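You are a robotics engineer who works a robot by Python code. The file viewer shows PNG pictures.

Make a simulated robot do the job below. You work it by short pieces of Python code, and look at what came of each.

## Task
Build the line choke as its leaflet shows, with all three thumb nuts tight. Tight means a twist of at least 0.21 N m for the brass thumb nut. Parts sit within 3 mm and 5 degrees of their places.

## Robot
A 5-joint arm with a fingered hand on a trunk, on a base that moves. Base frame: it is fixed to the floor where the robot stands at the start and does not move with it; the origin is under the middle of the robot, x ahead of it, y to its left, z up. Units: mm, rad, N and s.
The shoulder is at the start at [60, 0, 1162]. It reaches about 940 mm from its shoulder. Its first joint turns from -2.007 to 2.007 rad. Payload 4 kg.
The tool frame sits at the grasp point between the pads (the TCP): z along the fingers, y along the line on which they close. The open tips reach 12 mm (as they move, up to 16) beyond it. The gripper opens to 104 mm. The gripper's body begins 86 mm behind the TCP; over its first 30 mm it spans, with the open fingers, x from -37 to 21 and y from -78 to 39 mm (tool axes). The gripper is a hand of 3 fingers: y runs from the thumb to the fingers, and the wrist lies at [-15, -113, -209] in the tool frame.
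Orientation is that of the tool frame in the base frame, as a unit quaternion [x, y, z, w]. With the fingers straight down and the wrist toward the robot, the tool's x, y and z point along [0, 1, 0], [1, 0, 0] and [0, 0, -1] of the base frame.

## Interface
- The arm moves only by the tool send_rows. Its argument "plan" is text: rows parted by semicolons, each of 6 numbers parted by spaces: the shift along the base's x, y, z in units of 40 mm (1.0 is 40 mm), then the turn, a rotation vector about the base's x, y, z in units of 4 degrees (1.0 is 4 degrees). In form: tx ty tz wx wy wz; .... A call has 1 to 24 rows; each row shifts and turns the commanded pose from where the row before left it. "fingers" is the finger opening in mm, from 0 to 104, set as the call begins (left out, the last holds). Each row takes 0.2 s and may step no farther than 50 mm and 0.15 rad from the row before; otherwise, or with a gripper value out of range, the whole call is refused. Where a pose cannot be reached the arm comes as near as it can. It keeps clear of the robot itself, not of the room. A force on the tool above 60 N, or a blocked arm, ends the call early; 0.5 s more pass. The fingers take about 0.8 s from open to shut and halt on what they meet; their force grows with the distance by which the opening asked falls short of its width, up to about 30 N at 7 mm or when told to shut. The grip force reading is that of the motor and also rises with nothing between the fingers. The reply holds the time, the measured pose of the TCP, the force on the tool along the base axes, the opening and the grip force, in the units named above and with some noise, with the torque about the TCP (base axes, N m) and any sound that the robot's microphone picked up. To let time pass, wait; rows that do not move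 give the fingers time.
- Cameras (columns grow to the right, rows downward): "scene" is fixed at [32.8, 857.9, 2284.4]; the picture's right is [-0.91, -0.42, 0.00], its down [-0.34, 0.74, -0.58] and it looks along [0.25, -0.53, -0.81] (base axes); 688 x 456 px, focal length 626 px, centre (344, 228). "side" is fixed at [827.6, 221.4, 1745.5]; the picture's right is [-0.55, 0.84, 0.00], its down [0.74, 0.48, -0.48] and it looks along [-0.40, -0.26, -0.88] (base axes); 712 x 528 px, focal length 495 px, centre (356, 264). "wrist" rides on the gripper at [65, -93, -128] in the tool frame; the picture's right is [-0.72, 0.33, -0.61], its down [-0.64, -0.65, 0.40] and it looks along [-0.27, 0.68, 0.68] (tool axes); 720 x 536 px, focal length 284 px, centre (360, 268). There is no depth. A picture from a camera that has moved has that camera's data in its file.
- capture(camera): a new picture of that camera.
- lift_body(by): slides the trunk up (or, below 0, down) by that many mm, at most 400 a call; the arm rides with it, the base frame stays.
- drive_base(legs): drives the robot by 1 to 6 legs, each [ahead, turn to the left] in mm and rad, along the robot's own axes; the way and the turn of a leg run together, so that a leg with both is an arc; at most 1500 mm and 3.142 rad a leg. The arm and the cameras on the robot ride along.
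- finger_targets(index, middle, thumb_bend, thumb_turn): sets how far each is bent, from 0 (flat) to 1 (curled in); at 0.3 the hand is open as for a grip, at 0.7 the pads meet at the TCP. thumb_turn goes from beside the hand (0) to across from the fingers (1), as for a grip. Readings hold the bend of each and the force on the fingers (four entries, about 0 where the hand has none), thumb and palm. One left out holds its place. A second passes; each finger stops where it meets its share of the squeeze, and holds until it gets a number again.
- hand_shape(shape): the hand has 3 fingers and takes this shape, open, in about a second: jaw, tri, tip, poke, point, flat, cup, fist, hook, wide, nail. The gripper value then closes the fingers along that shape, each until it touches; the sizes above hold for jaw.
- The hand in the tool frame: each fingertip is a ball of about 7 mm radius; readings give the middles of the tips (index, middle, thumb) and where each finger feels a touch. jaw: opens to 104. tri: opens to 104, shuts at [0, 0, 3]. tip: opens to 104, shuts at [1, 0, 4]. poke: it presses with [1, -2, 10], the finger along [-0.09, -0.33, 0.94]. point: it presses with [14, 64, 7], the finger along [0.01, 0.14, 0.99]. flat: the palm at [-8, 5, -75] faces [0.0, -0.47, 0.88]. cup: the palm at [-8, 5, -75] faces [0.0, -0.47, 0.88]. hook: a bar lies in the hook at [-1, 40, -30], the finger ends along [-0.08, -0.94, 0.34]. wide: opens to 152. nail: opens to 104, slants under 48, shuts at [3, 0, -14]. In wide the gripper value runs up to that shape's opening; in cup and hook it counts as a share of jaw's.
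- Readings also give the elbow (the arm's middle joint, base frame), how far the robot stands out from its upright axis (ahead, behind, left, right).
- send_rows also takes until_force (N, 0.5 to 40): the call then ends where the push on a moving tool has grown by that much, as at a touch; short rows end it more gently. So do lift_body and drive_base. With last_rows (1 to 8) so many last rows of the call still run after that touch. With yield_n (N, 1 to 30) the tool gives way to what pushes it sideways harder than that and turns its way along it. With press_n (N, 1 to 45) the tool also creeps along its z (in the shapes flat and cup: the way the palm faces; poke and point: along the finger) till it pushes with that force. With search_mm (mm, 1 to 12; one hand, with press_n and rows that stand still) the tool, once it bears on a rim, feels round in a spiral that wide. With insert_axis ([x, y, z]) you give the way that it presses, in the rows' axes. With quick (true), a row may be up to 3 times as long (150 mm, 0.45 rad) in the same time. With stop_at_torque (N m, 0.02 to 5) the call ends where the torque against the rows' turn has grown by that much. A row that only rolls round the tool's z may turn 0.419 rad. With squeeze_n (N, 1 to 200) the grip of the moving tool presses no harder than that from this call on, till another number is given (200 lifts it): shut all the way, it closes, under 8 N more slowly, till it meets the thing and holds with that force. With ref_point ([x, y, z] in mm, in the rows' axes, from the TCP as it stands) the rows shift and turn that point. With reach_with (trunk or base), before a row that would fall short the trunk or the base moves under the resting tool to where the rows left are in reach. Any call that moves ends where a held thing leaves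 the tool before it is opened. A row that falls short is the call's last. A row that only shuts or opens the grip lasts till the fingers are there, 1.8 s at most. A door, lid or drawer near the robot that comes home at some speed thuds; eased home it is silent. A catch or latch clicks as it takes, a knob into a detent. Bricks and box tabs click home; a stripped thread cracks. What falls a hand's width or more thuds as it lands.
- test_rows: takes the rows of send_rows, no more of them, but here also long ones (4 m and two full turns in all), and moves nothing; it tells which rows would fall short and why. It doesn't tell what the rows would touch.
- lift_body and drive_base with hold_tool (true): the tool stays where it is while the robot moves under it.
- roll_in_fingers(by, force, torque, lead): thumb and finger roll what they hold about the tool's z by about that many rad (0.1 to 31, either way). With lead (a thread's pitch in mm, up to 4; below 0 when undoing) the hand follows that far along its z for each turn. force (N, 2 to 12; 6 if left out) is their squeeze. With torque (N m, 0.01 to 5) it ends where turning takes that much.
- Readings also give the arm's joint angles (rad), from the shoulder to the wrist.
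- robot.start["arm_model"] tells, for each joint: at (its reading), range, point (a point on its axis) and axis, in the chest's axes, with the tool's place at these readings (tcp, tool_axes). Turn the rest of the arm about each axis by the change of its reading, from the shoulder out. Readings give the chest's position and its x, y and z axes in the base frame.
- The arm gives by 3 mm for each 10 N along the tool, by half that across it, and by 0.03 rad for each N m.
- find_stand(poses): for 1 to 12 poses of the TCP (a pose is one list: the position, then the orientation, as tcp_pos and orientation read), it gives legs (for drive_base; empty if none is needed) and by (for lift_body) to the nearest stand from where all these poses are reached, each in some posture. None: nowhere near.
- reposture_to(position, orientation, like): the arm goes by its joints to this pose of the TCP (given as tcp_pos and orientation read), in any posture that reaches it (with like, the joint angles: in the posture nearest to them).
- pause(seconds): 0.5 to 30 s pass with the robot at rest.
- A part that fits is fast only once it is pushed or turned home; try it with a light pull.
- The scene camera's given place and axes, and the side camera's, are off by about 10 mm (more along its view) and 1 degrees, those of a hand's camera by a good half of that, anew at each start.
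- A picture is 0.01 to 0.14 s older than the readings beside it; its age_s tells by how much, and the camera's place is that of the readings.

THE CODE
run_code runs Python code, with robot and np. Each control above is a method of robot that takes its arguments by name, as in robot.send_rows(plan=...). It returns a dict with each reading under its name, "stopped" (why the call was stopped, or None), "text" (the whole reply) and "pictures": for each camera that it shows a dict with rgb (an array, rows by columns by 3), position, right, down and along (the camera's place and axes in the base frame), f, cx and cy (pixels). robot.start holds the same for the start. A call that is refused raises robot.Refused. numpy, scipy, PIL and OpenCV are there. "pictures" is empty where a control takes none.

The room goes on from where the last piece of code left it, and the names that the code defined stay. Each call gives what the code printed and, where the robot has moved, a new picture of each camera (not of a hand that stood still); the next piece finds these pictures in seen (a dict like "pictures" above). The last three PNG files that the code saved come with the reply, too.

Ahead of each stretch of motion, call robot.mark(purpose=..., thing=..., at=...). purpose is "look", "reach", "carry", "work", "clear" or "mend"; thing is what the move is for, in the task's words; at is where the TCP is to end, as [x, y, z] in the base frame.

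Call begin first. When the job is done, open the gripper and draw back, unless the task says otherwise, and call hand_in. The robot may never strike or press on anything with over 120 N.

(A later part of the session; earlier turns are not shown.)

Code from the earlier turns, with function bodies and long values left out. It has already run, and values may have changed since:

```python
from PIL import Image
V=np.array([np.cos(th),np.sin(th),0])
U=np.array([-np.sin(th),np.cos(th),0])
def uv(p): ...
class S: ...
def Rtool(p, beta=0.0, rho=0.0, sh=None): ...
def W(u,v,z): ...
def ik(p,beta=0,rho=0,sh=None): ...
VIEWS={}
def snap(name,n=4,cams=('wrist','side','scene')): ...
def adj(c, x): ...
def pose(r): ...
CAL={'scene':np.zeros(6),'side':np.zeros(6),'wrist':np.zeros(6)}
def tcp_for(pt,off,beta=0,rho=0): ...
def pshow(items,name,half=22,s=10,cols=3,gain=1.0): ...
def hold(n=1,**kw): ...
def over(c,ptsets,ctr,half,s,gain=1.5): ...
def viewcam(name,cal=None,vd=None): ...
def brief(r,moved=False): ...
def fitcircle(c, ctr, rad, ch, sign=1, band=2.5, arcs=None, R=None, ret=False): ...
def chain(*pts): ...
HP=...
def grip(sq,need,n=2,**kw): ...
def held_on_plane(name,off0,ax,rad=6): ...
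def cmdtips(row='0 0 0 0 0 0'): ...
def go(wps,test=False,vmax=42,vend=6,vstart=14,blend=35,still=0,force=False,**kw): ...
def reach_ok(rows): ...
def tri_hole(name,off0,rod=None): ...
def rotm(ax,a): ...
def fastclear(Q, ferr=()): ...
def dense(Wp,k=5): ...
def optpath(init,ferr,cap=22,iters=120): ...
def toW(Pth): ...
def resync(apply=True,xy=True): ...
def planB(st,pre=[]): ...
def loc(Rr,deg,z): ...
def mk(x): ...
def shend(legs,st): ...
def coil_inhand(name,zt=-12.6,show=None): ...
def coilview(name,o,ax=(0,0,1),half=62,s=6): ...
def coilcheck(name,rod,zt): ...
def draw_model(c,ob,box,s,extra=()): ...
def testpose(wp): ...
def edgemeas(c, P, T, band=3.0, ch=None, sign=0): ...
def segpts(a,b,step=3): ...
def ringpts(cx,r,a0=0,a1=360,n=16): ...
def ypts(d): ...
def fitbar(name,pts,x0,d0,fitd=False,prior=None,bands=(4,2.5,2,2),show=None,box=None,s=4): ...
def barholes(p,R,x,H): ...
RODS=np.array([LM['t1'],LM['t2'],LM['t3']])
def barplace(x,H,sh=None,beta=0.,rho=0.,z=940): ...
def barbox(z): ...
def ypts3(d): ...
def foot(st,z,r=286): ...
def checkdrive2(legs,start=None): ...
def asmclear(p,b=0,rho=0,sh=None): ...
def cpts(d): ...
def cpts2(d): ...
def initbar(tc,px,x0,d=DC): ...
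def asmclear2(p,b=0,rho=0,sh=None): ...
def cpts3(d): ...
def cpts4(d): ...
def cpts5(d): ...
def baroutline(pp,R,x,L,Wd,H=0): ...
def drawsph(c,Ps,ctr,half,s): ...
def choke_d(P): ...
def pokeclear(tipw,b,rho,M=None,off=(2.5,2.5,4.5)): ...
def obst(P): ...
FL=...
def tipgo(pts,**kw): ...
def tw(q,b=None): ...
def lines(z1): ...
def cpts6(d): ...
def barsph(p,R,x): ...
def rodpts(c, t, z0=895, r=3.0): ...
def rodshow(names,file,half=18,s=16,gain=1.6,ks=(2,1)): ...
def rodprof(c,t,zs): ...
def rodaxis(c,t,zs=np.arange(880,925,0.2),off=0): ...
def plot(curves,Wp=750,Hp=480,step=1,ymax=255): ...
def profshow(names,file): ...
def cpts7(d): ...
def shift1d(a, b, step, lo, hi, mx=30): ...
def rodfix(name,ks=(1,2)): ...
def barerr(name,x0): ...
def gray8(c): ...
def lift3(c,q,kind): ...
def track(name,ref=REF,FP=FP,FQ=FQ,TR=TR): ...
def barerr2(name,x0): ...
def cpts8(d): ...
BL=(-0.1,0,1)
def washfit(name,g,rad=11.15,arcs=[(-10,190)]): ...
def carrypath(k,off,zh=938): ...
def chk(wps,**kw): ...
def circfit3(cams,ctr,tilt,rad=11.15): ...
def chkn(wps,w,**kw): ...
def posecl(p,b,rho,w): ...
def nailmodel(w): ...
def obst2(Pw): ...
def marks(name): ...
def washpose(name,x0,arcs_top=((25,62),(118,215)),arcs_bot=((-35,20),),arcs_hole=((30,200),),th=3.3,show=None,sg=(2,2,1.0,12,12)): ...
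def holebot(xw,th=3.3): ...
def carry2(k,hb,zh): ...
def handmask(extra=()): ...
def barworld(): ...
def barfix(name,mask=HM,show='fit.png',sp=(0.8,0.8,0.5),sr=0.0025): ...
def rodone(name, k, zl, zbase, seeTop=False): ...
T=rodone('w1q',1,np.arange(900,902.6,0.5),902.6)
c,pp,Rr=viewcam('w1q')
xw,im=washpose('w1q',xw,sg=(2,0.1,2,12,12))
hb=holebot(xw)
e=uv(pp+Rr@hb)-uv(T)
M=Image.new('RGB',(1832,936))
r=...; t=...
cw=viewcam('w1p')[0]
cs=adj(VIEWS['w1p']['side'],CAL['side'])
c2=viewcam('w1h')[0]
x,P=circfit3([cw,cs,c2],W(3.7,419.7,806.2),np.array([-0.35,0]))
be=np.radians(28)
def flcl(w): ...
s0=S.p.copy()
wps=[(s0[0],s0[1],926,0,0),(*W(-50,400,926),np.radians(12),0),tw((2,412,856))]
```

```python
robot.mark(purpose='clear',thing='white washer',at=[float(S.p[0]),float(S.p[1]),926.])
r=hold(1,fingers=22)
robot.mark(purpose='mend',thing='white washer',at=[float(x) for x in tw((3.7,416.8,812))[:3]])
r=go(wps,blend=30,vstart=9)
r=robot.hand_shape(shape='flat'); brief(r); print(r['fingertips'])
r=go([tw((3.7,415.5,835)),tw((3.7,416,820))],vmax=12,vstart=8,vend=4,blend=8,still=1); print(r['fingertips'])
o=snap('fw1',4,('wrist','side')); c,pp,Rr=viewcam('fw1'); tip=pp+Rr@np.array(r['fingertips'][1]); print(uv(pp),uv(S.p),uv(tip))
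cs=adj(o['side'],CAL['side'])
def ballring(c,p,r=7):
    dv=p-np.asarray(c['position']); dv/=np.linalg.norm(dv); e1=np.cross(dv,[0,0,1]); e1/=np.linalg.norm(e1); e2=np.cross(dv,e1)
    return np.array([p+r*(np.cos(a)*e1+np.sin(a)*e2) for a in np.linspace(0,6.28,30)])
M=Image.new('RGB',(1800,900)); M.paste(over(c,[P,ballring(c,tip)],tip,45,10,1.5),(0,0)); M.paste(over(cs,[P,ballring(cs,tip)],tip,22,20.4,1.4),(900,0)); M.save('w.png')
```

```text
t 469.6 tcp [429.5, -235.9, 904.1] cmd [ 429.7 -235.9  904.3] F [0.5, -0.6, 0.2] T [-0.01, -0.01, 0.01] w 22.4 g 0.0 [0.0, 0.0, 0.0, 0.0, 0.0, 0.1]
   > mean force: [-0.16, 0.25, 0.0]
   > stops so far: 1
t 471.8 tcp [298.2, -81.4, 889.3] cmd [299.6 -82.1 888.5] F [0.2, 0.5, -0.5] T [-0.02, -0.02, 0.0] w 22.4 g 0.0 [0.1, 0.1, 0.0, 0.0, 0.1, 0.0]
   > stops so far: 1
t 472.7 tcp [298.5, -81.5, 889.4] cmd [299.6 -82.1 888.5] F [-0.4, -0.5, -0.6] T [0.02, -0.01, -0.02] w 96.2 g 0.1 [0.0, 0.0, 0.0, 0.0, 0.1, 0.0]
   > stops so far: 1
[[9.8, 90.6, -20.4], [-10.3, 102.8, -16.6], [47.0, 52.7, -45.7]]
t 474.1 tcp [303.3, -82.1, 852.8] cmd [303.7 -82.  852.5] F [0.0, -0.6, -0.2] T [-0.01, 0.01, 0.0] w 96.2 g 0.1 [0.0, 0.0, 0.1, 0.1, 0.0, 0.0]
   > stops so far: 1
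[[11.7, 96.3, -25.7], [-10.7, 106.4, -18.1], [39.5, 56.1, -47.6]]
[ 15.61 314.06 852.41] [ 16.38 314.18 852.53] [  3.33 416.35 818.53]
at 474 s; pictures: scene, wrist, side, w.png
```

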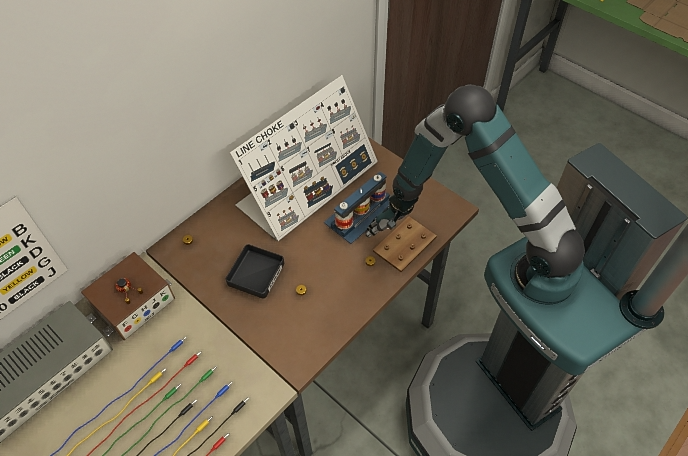

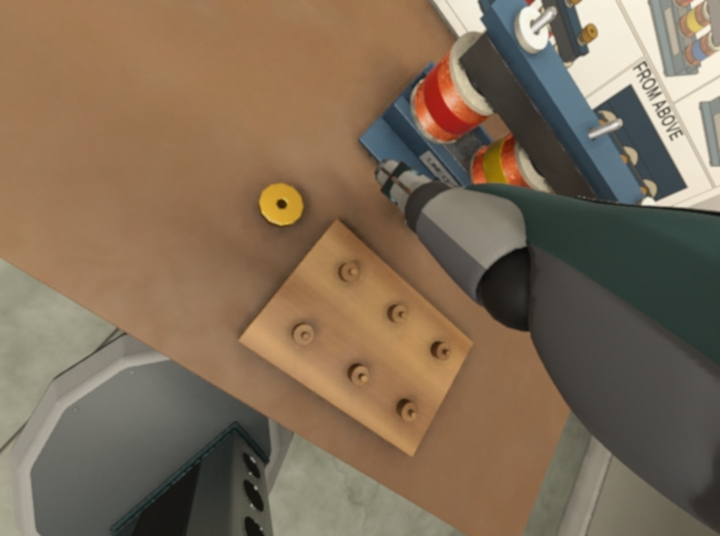

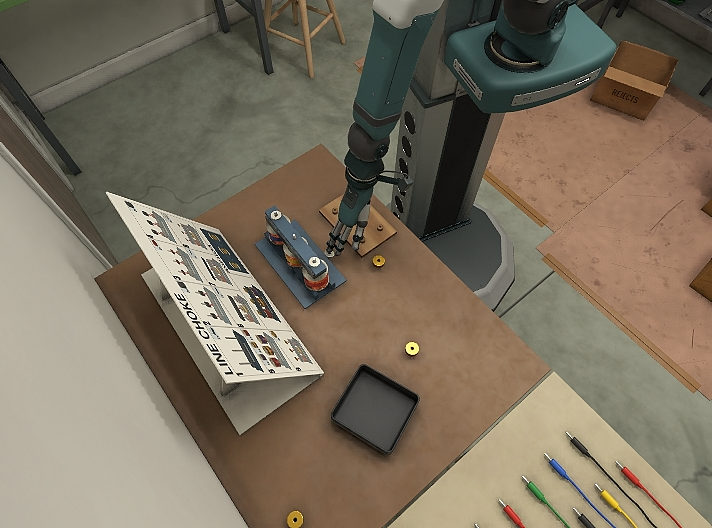

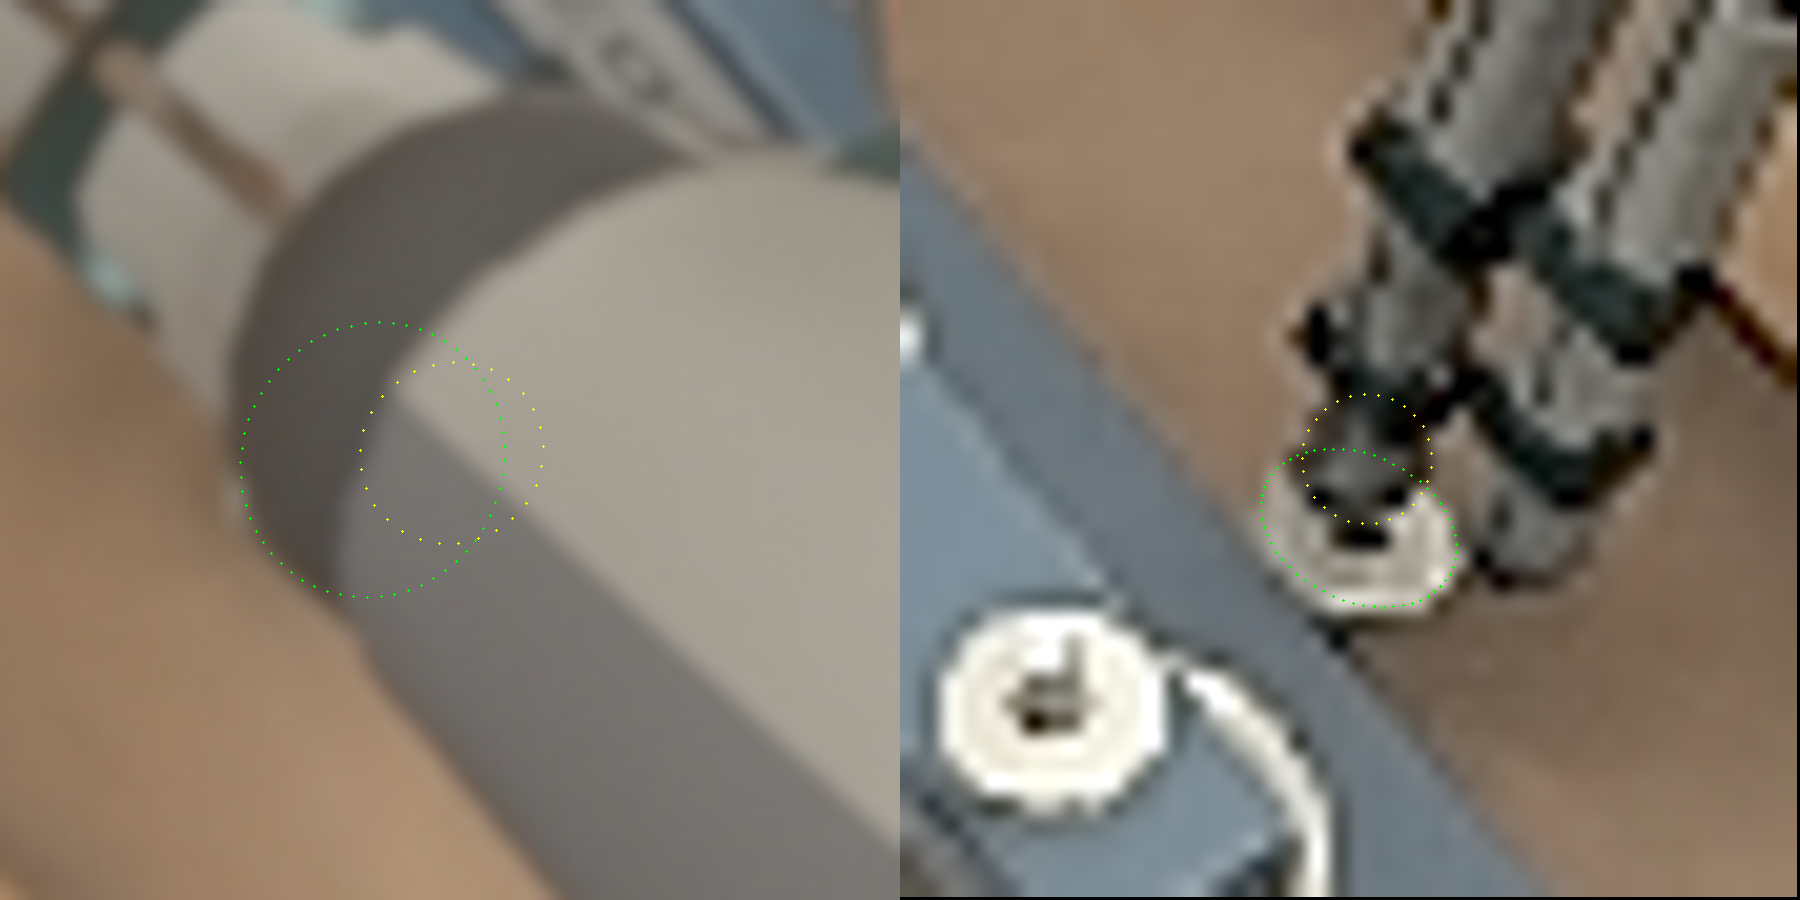

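```python
r=go([tw((4.4,416.6,811.2))],vmax=4,vstart=3,vend=2,still=2); print(r['fingertips'])
o=snap('fw2',3,('side',))
if 0.2<r['finger forces'][1]<6:
    r=go([tw((4.6,413.5,810.4)),tw((6,409,807.6)),tw((18,407,807.6))],vmax=5,vstart=2,vend=3,blend=3,still=2); print(r['fingertips'])
    o=snap('fw3',3,('side',))
ims=[]
for n in ('fw2','fw3'):
    if n in VIEWS:
        rr_=VIEWS[n]['r']; pr,R_=pose(rr_); tip=pr+R_@np.array(rr_['fingertips'][1]); print(n,uv(tip)); cs=adj(VIEWS[n]['side'],CAL['side']); ims.append(over(cs,[ballring(cs,tip)],W(10,412,806),22,20.4,1.4))
M=Image.new('RGB',(1800,900)); [M.paste(im,(i*900,0)) for i,im in enumerate(ims)]; M.save('w.png')
```

```text
t 475.2 tcp [303.4, -81.2, 844.5] cmd [304.4 -81.7 843.7] F [-2.0, 0.4, 3.6] T [-0.18, -0.31, 0.01] w 96.2 g 0.1 [0.1, 0.1, 0.0, 0.1, 0.0, 0.1]
   > mean force: [-0.75, 0.24, 1.92]
   > stops so far: 1
[[11.7, 96.3, -25.7], [-10.7, 106.4, -18.1], [39.5, 56.1, -47.6]]
fw2 [  5.02 416.14 811.23]
at 475 s; pictures: scene, wrist, side, w.png
```

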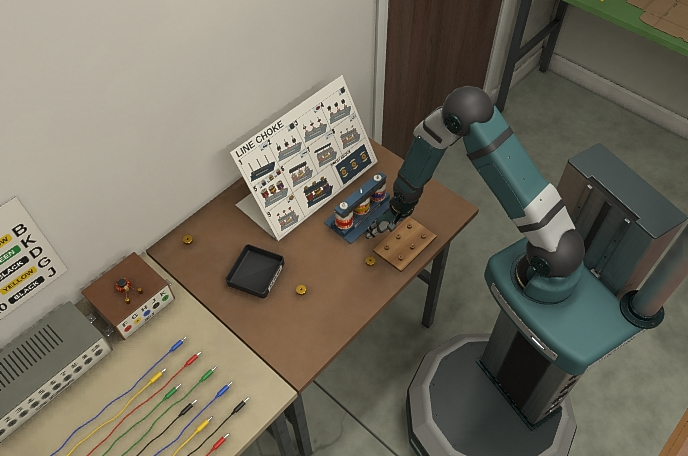

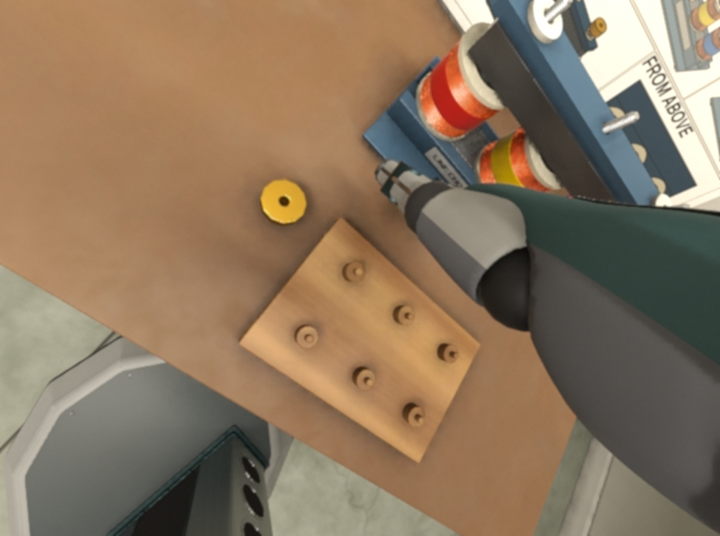

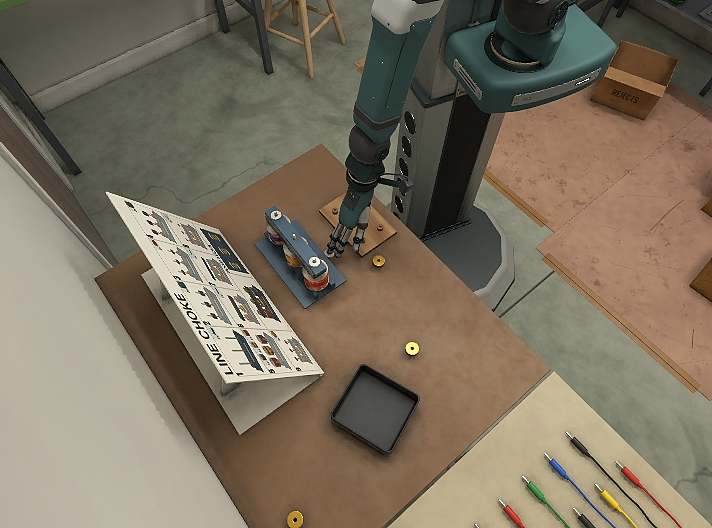

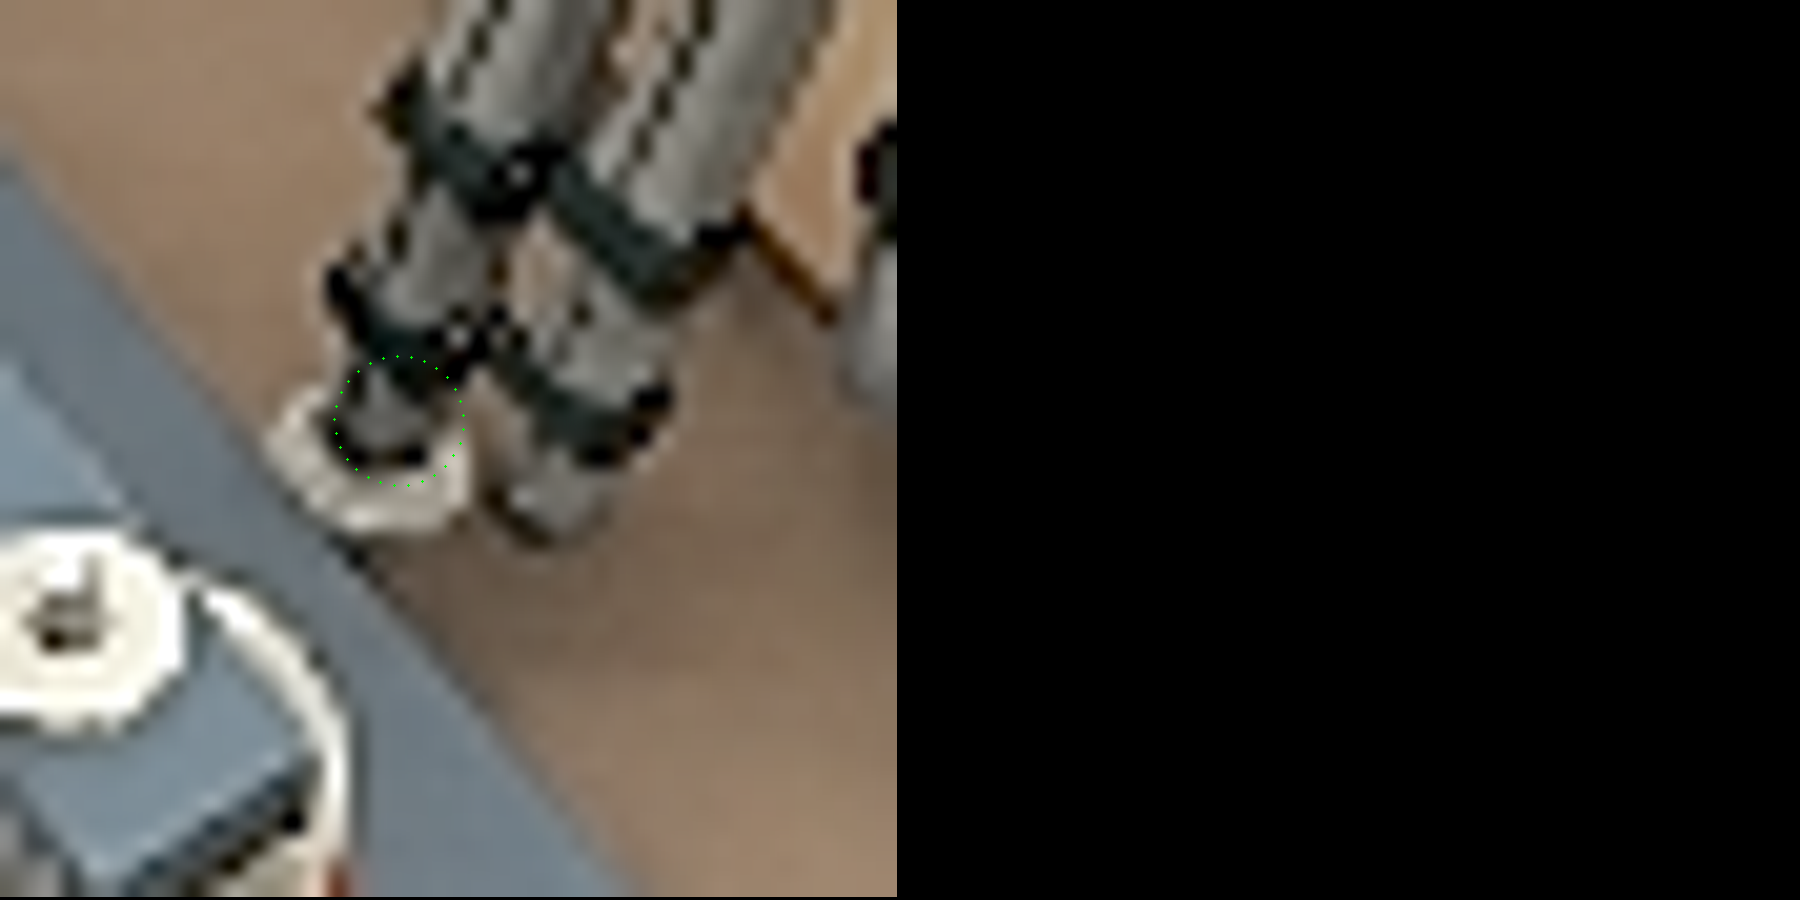

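```python
r=go([tw((4.6,413.5,810.6)),tw((6,408.5,808.4)),tw((18,406.5,808.2))],vmax=5,vstart=2,vend=3,blend=3,still=2); print(r['fingertips'])
o=snap('fw3',3,('side','scene'))
rr_=o['r']; pr,R_=pose(rr_); tip=pr+R_@np.array(rr_['fingertips'][1]); print(uv(tip)); cs=adj(o['side'],CAL['side']); cc_=adj(o['scene'],CAL['scene'])
M=Image.new('RGB',(1800,900)); M.paste(over(cs,[ballring(cs,tip)],W(10,412,806),22,20.4,1.4),(0,0)); M.paste(over(cc_,[ballring(cc_,tip)],W(10,412,806),18,25,1.4),(900,0)); M.save('w.png')
```

```text
t 476.9 tcp [299.2, -70.1, 840.3] cmd [297.9 -68.2 840.7] F [-0.3, -0.3, 1.6] T [-0.11, -0.17, -0.06] w 96.2 g 0.1 [0.0, 2.2, 0.1, 0.0, 0.1, 0.0]
   > mean force: [-0.29, -0.11, 1.78]
   > touch: [-, [-11.6, 108.9, -15.2], -]
   > stops so far: 1
[[11.7, 96.3, -25.7], [-11.3, 106.6, -20.6], [39.5, 56.1, -47.6]]
[ 16.27 410.34 809.25]
at 477 s; pictures: scene, wrist, side, w.png
```

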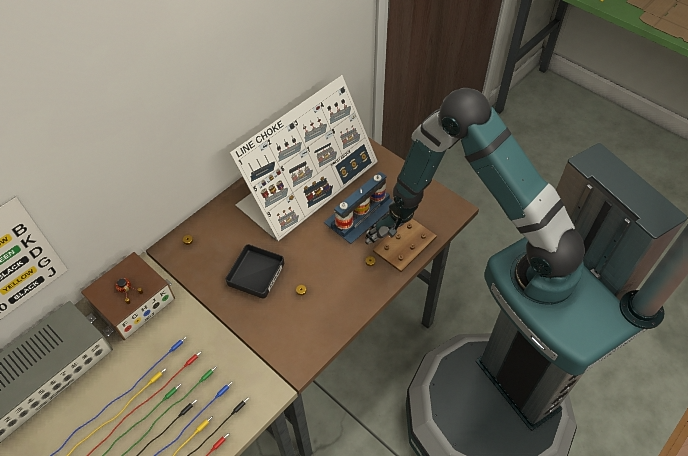

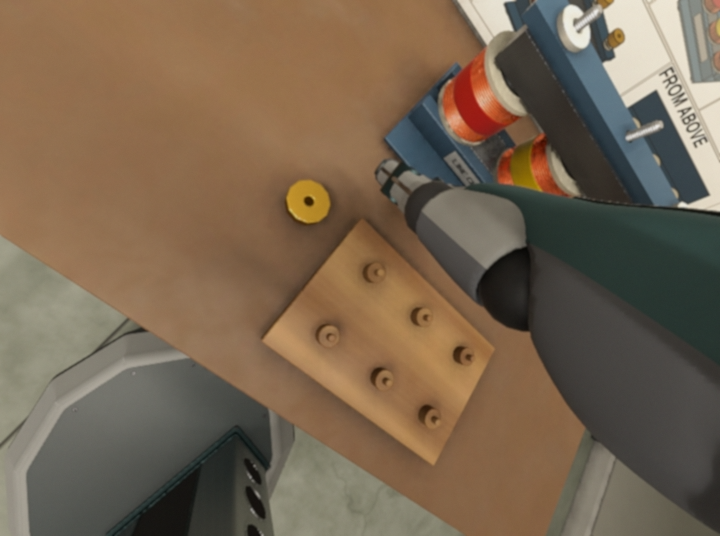

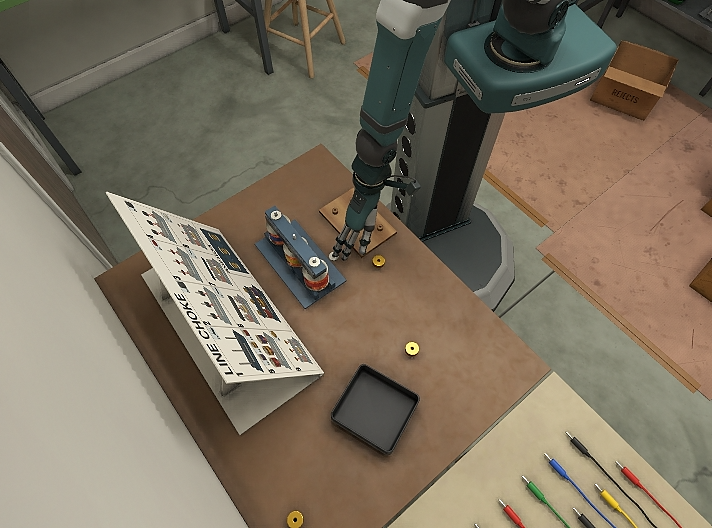

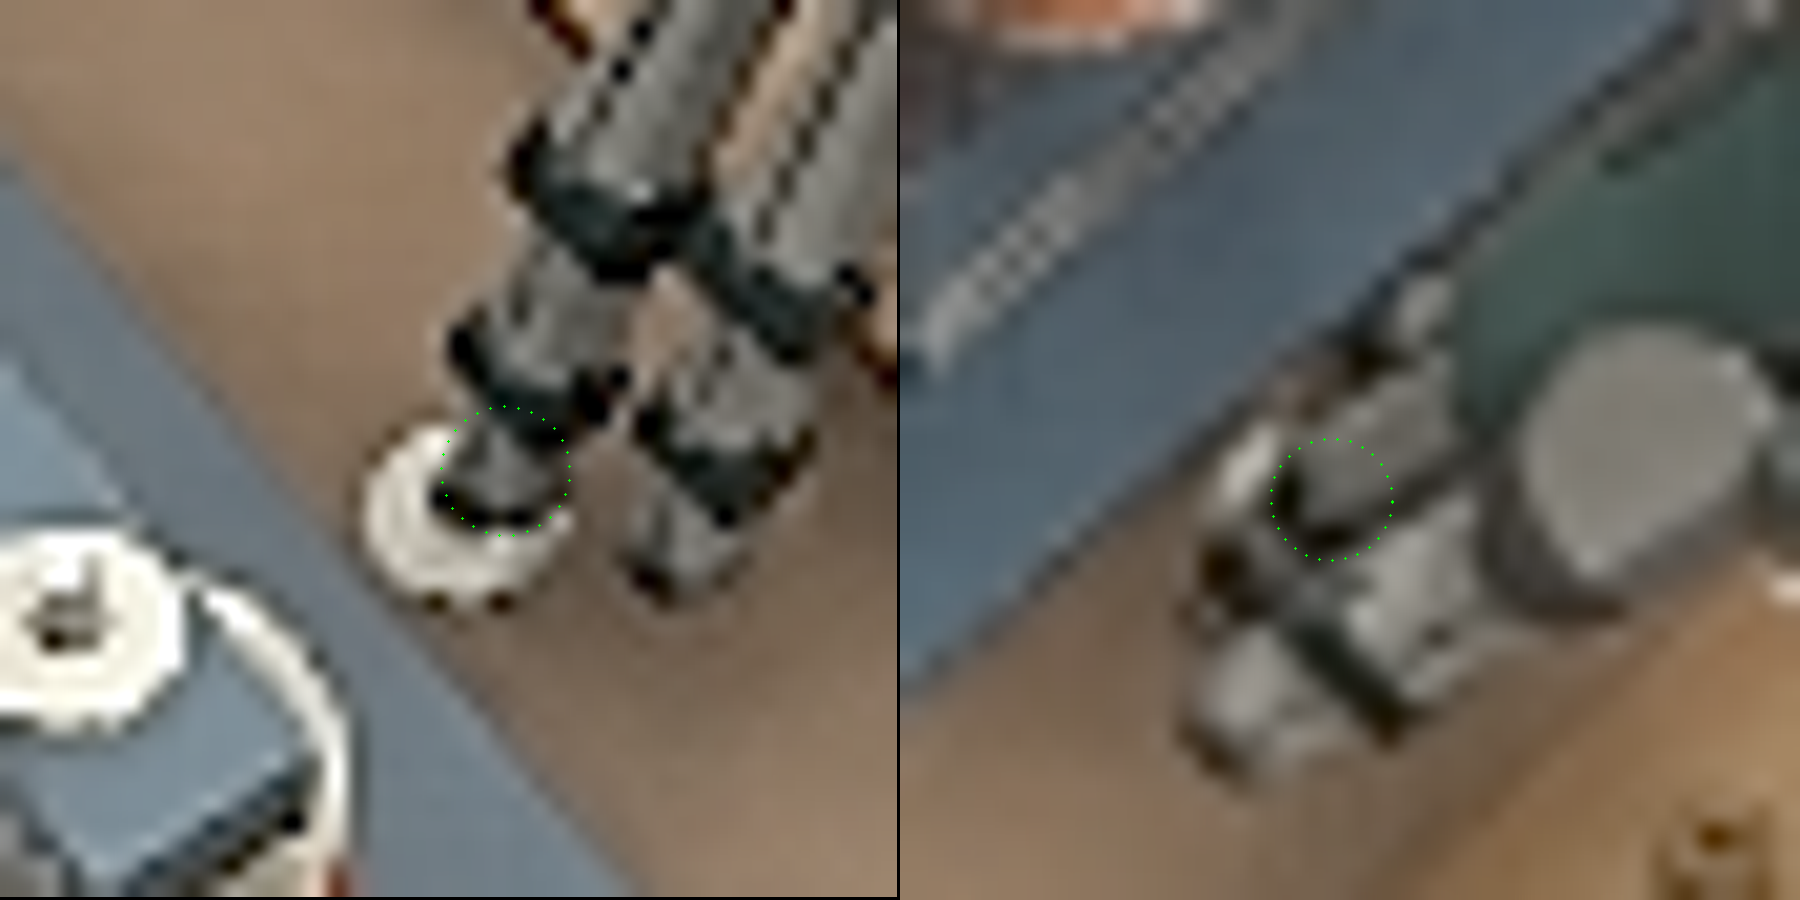

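```python
robot.mark(purpose='mend',thing='white washer',at=[float(x) for x in tw((128,413,808.2))[:3]])
r=go([tw((50,405.5,808.2)),tw((90,406,808.2)),tw((128,413,808.2))],vmax=12,vstart=5,vend=4,blend=15,still=1); print(r['fingertips'])
o=snap('fw4',3,('side',))
rr_=o['r']; pr,R_=pose(rr_); tip=pr+R_@np.array(rr_['fingertips'][1]); print(uv(tip)); cs=adj(o['side'],CAL['side'])
over(cs,[ballring(cs,tip)],W(90,412,806),50,9,1.4).save('w.png')
```

```text
t 479.4 tcp [330.5, 10.1, 840.6] cmd [331.6  12.7 840.7] F [-1.3, -0.8, 2.3] T [-0.07, -0.21, -0.1] w 96.2 g 0.2 [0.0, 2.4, 0.1, 0.1, 0.0, 0.0]
   > touch: [-, [-11.2, 106.8, -13.9], -]
   > stops so far: 1
[[11.7, 96.3, -25.7], [-10.7, 104.9, -18.6], [39.5, 56.1, -47.6]]
[125.65 412.46 809.08]
at 480 s; pictures: scene, wrist, side, w.png
```

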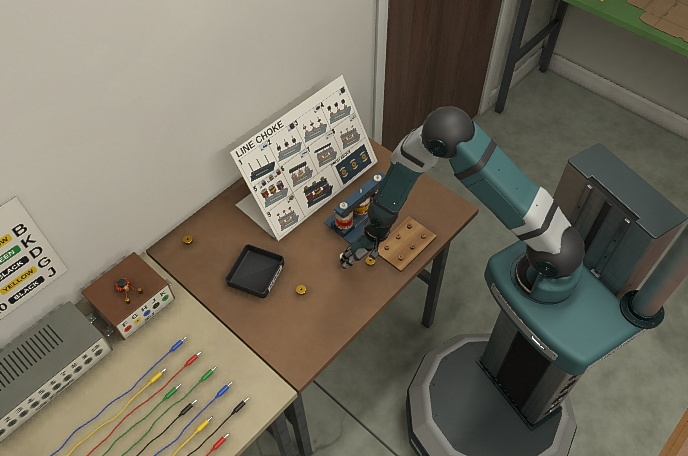

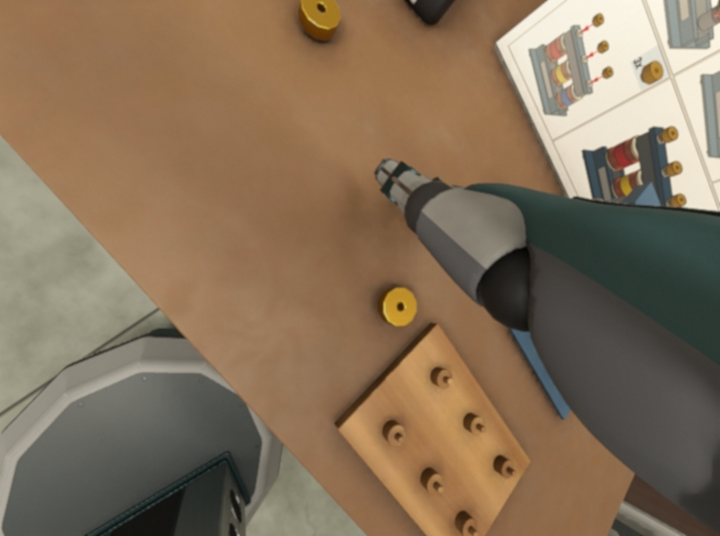

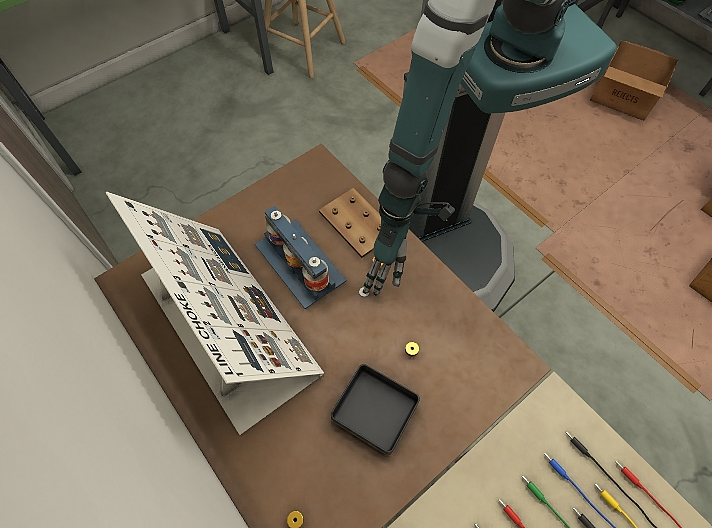

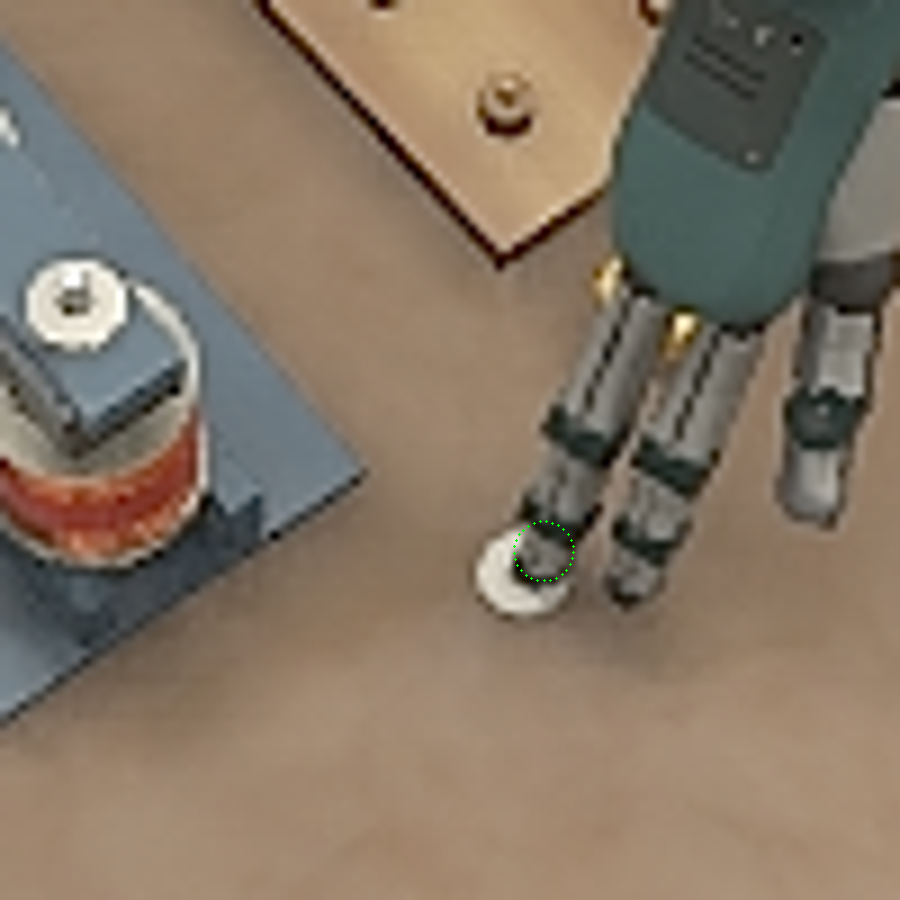

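```python
wps=[tw((128,413,822)),(*W(122,372,868),np.radians(20),0)]
print([flcl(w) for w in wps])
robot.mark(purpose='reach',thing='white washer',at=[float(x) for x in W(124,417,793)])
r=go(wps,vmax=25,vstart=6,blend=12)
r=robot.hand_shape(shape='nail'); brief(r)
o=snap('fw5',3,('wrist','side')); cs=adj(o['side'],CAL['side']); c=viewcam('fw5')[0]
g=W(126,416,803.3)
ctr,rr,e=fitcircle(cs,g,11.15,BL,band=4); print('side',uv(ctr),rr,e)
c2,rr,e=fitcircle(c,ctr,11.15,BL,arcs=[(-10,170)],band=3); print('wrist',uv(c2),rr,e)
pshow([(cs,ctr,[3.5,11.15],'side'),(c,c2,[3.5,11.15],'wrist')],'w.png',half=22,s=12)
```

```text
[[(61.3, 'mid-rail'), (71.0, 'mid-coil'), (71.8, 'mid-yoke')], [(47.2, 'mid-coil'), (51.2, 'mid-yoke'), (55.7, 'mid-rail')]]
t 481.2 tcp [391.6, 0.5, 867.4] cmd [391.5   0.4 868. ] F [-0.6, 0.3, -0.1] T [0.01, 0.02, 0.02] w 96.2 g 0.1 [0.0, 0.0, 0.0, 0.1, 0.0, 0.0]
   > stops so far: 1
t 482.1 tcp [391.5, 0.6, 867.3] cmd [391.5   0.4 868. ] F [0.4, 0.5, 0.2] T [0.06, -0.02, -0.02] w 93.9 g 0.1 [0.0, 0.0, 0.0, 0.0, 0.1, 0.0]
   > stops so far: 1
side [126.57 419.24 803.3 ] 10.806740402283335 0.2635760924070212
wrist [126.02 419.   803.3 ] 11.13246781316727 0.04090980720773896
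at 482 s; pictures: scene, wrist, side, w.png
```

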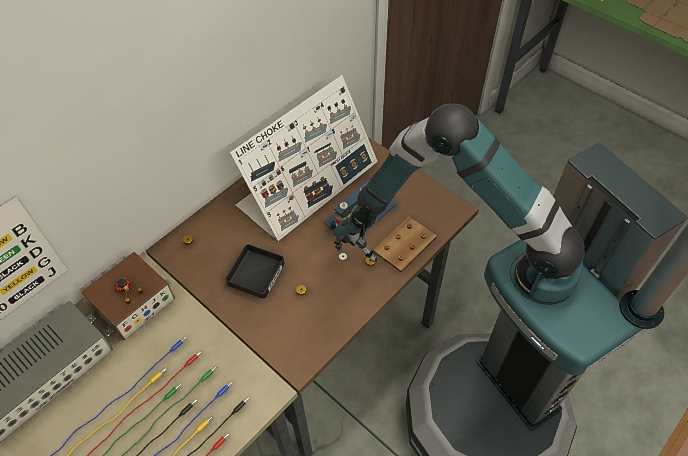

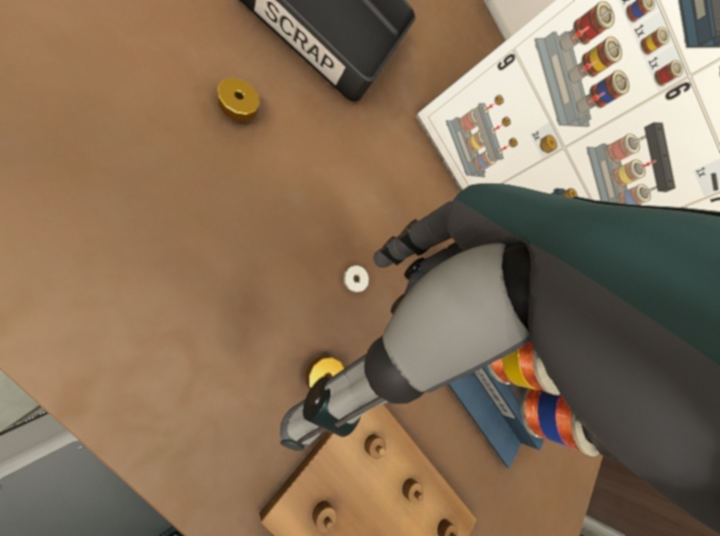

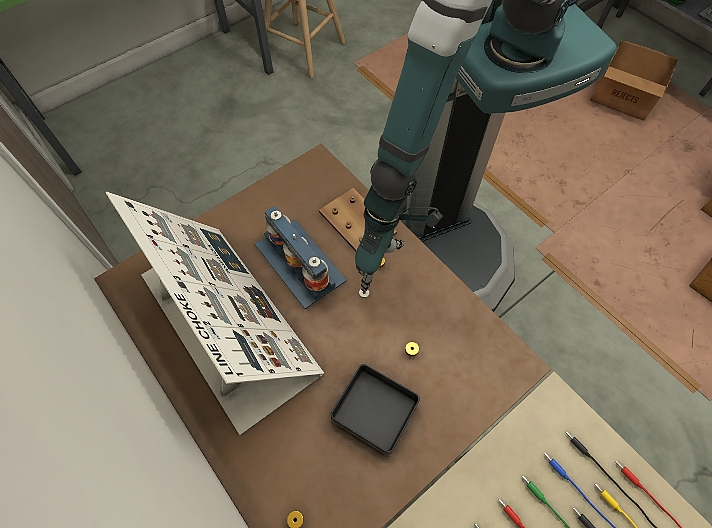

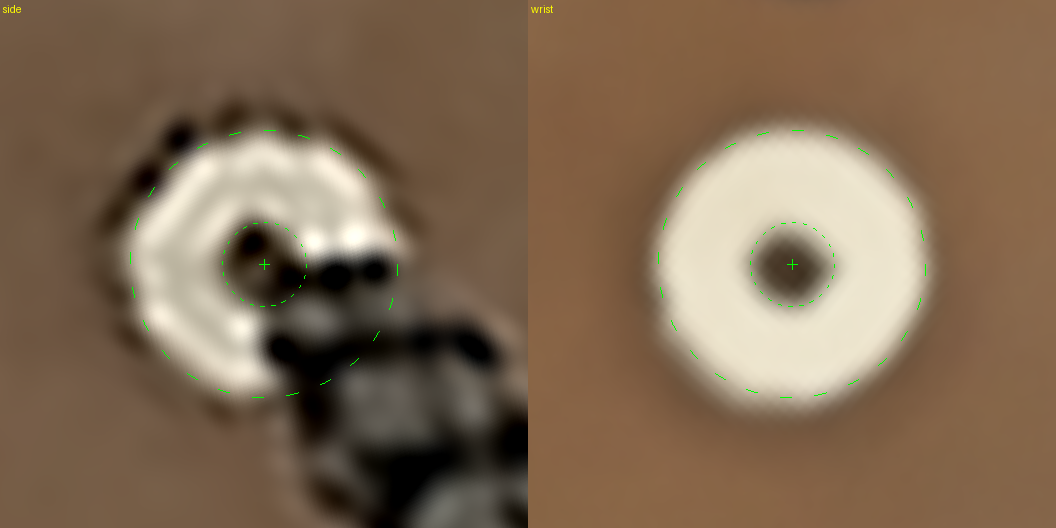

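```python
WF=W(126.2,419.1,803.3); bn=np.radians(-0.8)
pt=tcp_for(WF,(2.2,-1.2,-10),bn,0)
wps=[(*W(123,408,842),np.radians(4),0),(pt[0],pt[1],820,bn,0),(pt[0],pt[1],801,bn,0)]
chkn(wps,32,blend=18)
r=go(wps,blend=18,vmax=22,vstart=10,vend=4,fingers=32,squeeze_n=5,still=1); print(r['fingertips'])
o=snap('fw6',3,('wrist',)); c,pp,Rr=viewcam('fw6'); ctr,rr,e=fitcircle(c,WF,11.15,BL,arcs=[(-10,170)]); off=Rr.T@(ctr-pp); print(uv(pp),uv(ctr),rr,off)
if np.hypot(off[0]-2.2,off[1]+1.2)<3 and r['width']<35:
    t=S.p+S.R@np.array([off[0]-2.2,off[1]+1.1,0])
    r=go([(t[0],t[1],797),(t[0],t[1],792.2)],vmax=3.5,vstart=3,vend=1.5,blend=2,still=2); print(r['fingertips'])
    o=snap('fw7',3,('wrist',)); c,pp,Rr=viewcam('fw7'); ctr,rr,e=fitcircle(c,WF,11.15,BL,arcs=[(-10,170)]); off=Rr.T@(ctr-pp); print(uv(pp),uv(ctr),rr,off)
Image.fromarray(np.clip(o['wrist']['rgb']*1.15,0,255).astype(np.uint8)).crop((300,260,420,380)).resize((960,960),Image.BICUBIC).save('w2.png')
```

```text
[((29.1, 801), 'palm-yoke'), ((30.8, 801), 'palm-coil'), ((37.9, 801), 'mid-coil'), ((38.1, 801), 'mid-rail'), ((40.2, 801), 'mid-yoke')]
t 484.3 tcp [439.6, -12.8, 798.8] cmd [438.6 -12.6 801. ] F [0.0, -0.9, -0.5] T [-0.02, -0.02, 0.03] w 32.8 g 0.1 [0.1, 0.0, 0.0, 0.0, 0.0, 0.0]
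   > stops so far: 1
[[1.5, 22.9, -14.6], [-9.6, -3.6, -47.0], [1.2, -24.2, -15.1]]
[124.06 421.28 799.32] [125.82 419.85 803.3 ] 11.226190415317058 [ 2.01 -0.99 -4.  ]
t 486.0 tcp [439.7, -12.1, 792.9] cmd [438.7 -12.8 792.2] F [-0.4, 0.1, 3.0] T [0.0, 0.0, 0.0] w 32.5 g 0.1 [2.5, 0.0, 0.0, 0.0, 1.0, 0.0]
   > mean force: [-1.34, 0.75, 3.43]
   > touch: [[4.7, 18.0, -7.6], -, [-0.4, -23.7, -7.9]]
   > stops so far: 1
[[1.5, 22.9, -14.6], [-9.6, -3.6, -47.0], [1.8, -24.0, -15.0]]
[124.47 421.51 793.04] [126.48 418.44 803.3 ] 11.031944068462414 [  2.57  -2.43 -10.3 ]
at 486 s; pictures: scene, wrist, side, w2.png
```

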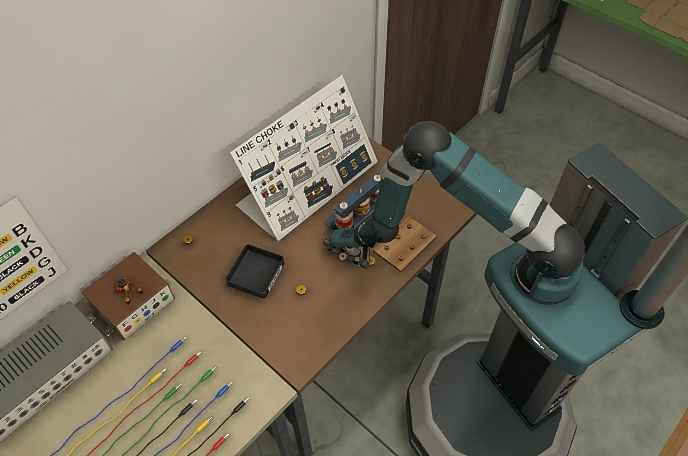

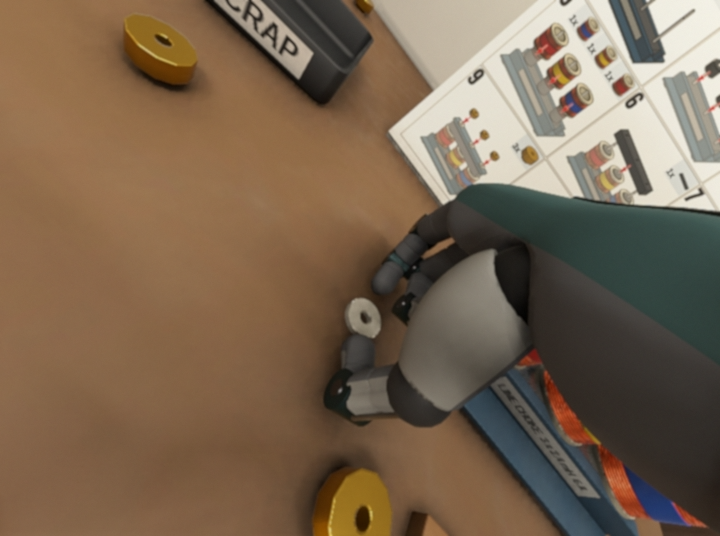

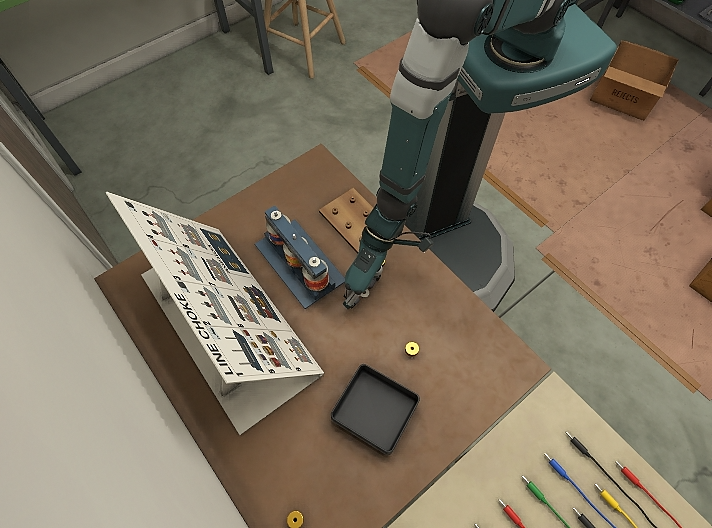

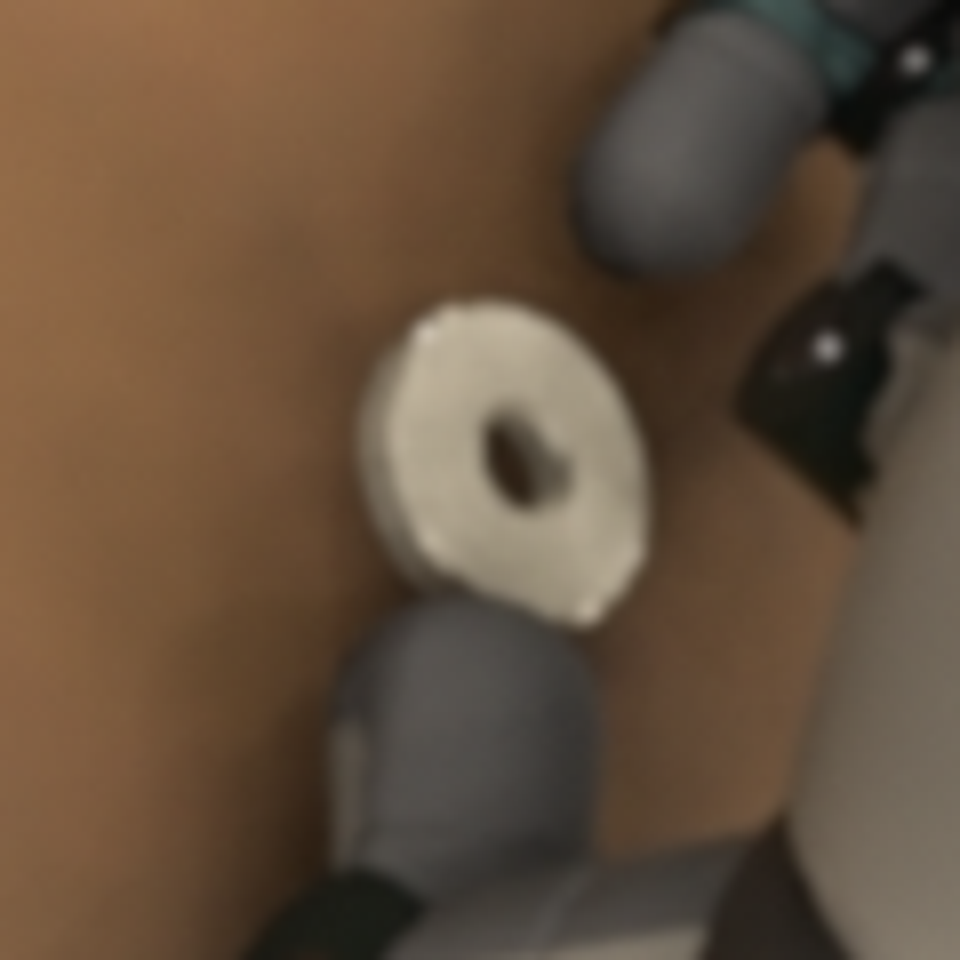

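```python
r=hold(6,fingers=0,squeeze_n=5); print(r['fingertips'])
if r['finger forces'][4]>2.5 and 12<r['width']<20:
    robot.mark(purpose='carry',thing='white washer',at=[float(RODS[1][0]),float(RODS[1][1]),899.])
    t=S.p.copy(); r=go([(t[0],t[1],806)],vmax=7,vstart=3,vend=5,still=1); print(r['fingertips'])
o=snap('fw8',3,('wrist',)); xw,im=washpose('fw8',[2.2,-2.0,-9,-2,0],sg=(2,0.15,2,12,12)); im.save('w.png')
```

```text
t 487.7 tcp [439.2, -12.5, 792.8] cmd [438.7 -12.8 792.2] F [-0.3, -0.8, 4.5] T [0.04, 0.0, -0.02] w 15.9 g 5.0 [7.6, 0.1, 0.0, 0.0, 7.8, 0.0]
   > mean force: [0.4, -0.49, 3.78]
   > touch: [[2.0, 9.7, -8.9], -, [0.0, -12.7, -7.7]]
   > stops so far: 1
[[3.6, 15.1, -13.9], [-8.5, -4.1, -53.1], [2.6, -17.5, -15.2]]
t 488.8 tcp [439.6, -12.3, 805.4] cmd [438.7 -12.8 806. ] F [-0.3, -0.2, -0.1] T [-0.03, 0.05, 0.01] w 15.1 g 4.8 [4.9, 0.1, 0.0, 0.1, 4.9, 0.1]
   > touch: [[0.7, 10.0, -8.6], -, [0.2, -10.8, -6.2]]
   > stops so far: 1
[[3.1, 13.8, -12.5], [-9.5, -2.4, -56.9], [3.3, -17.3, -15.2]]
fw8 washer [ 3.05 -1.92 -9.71  0.95 -4.65] sd [0.16 0.21 0.28 1.27 0.83] med 0.14
at 489 s; pictures: scene, wrist, side, w.png
```

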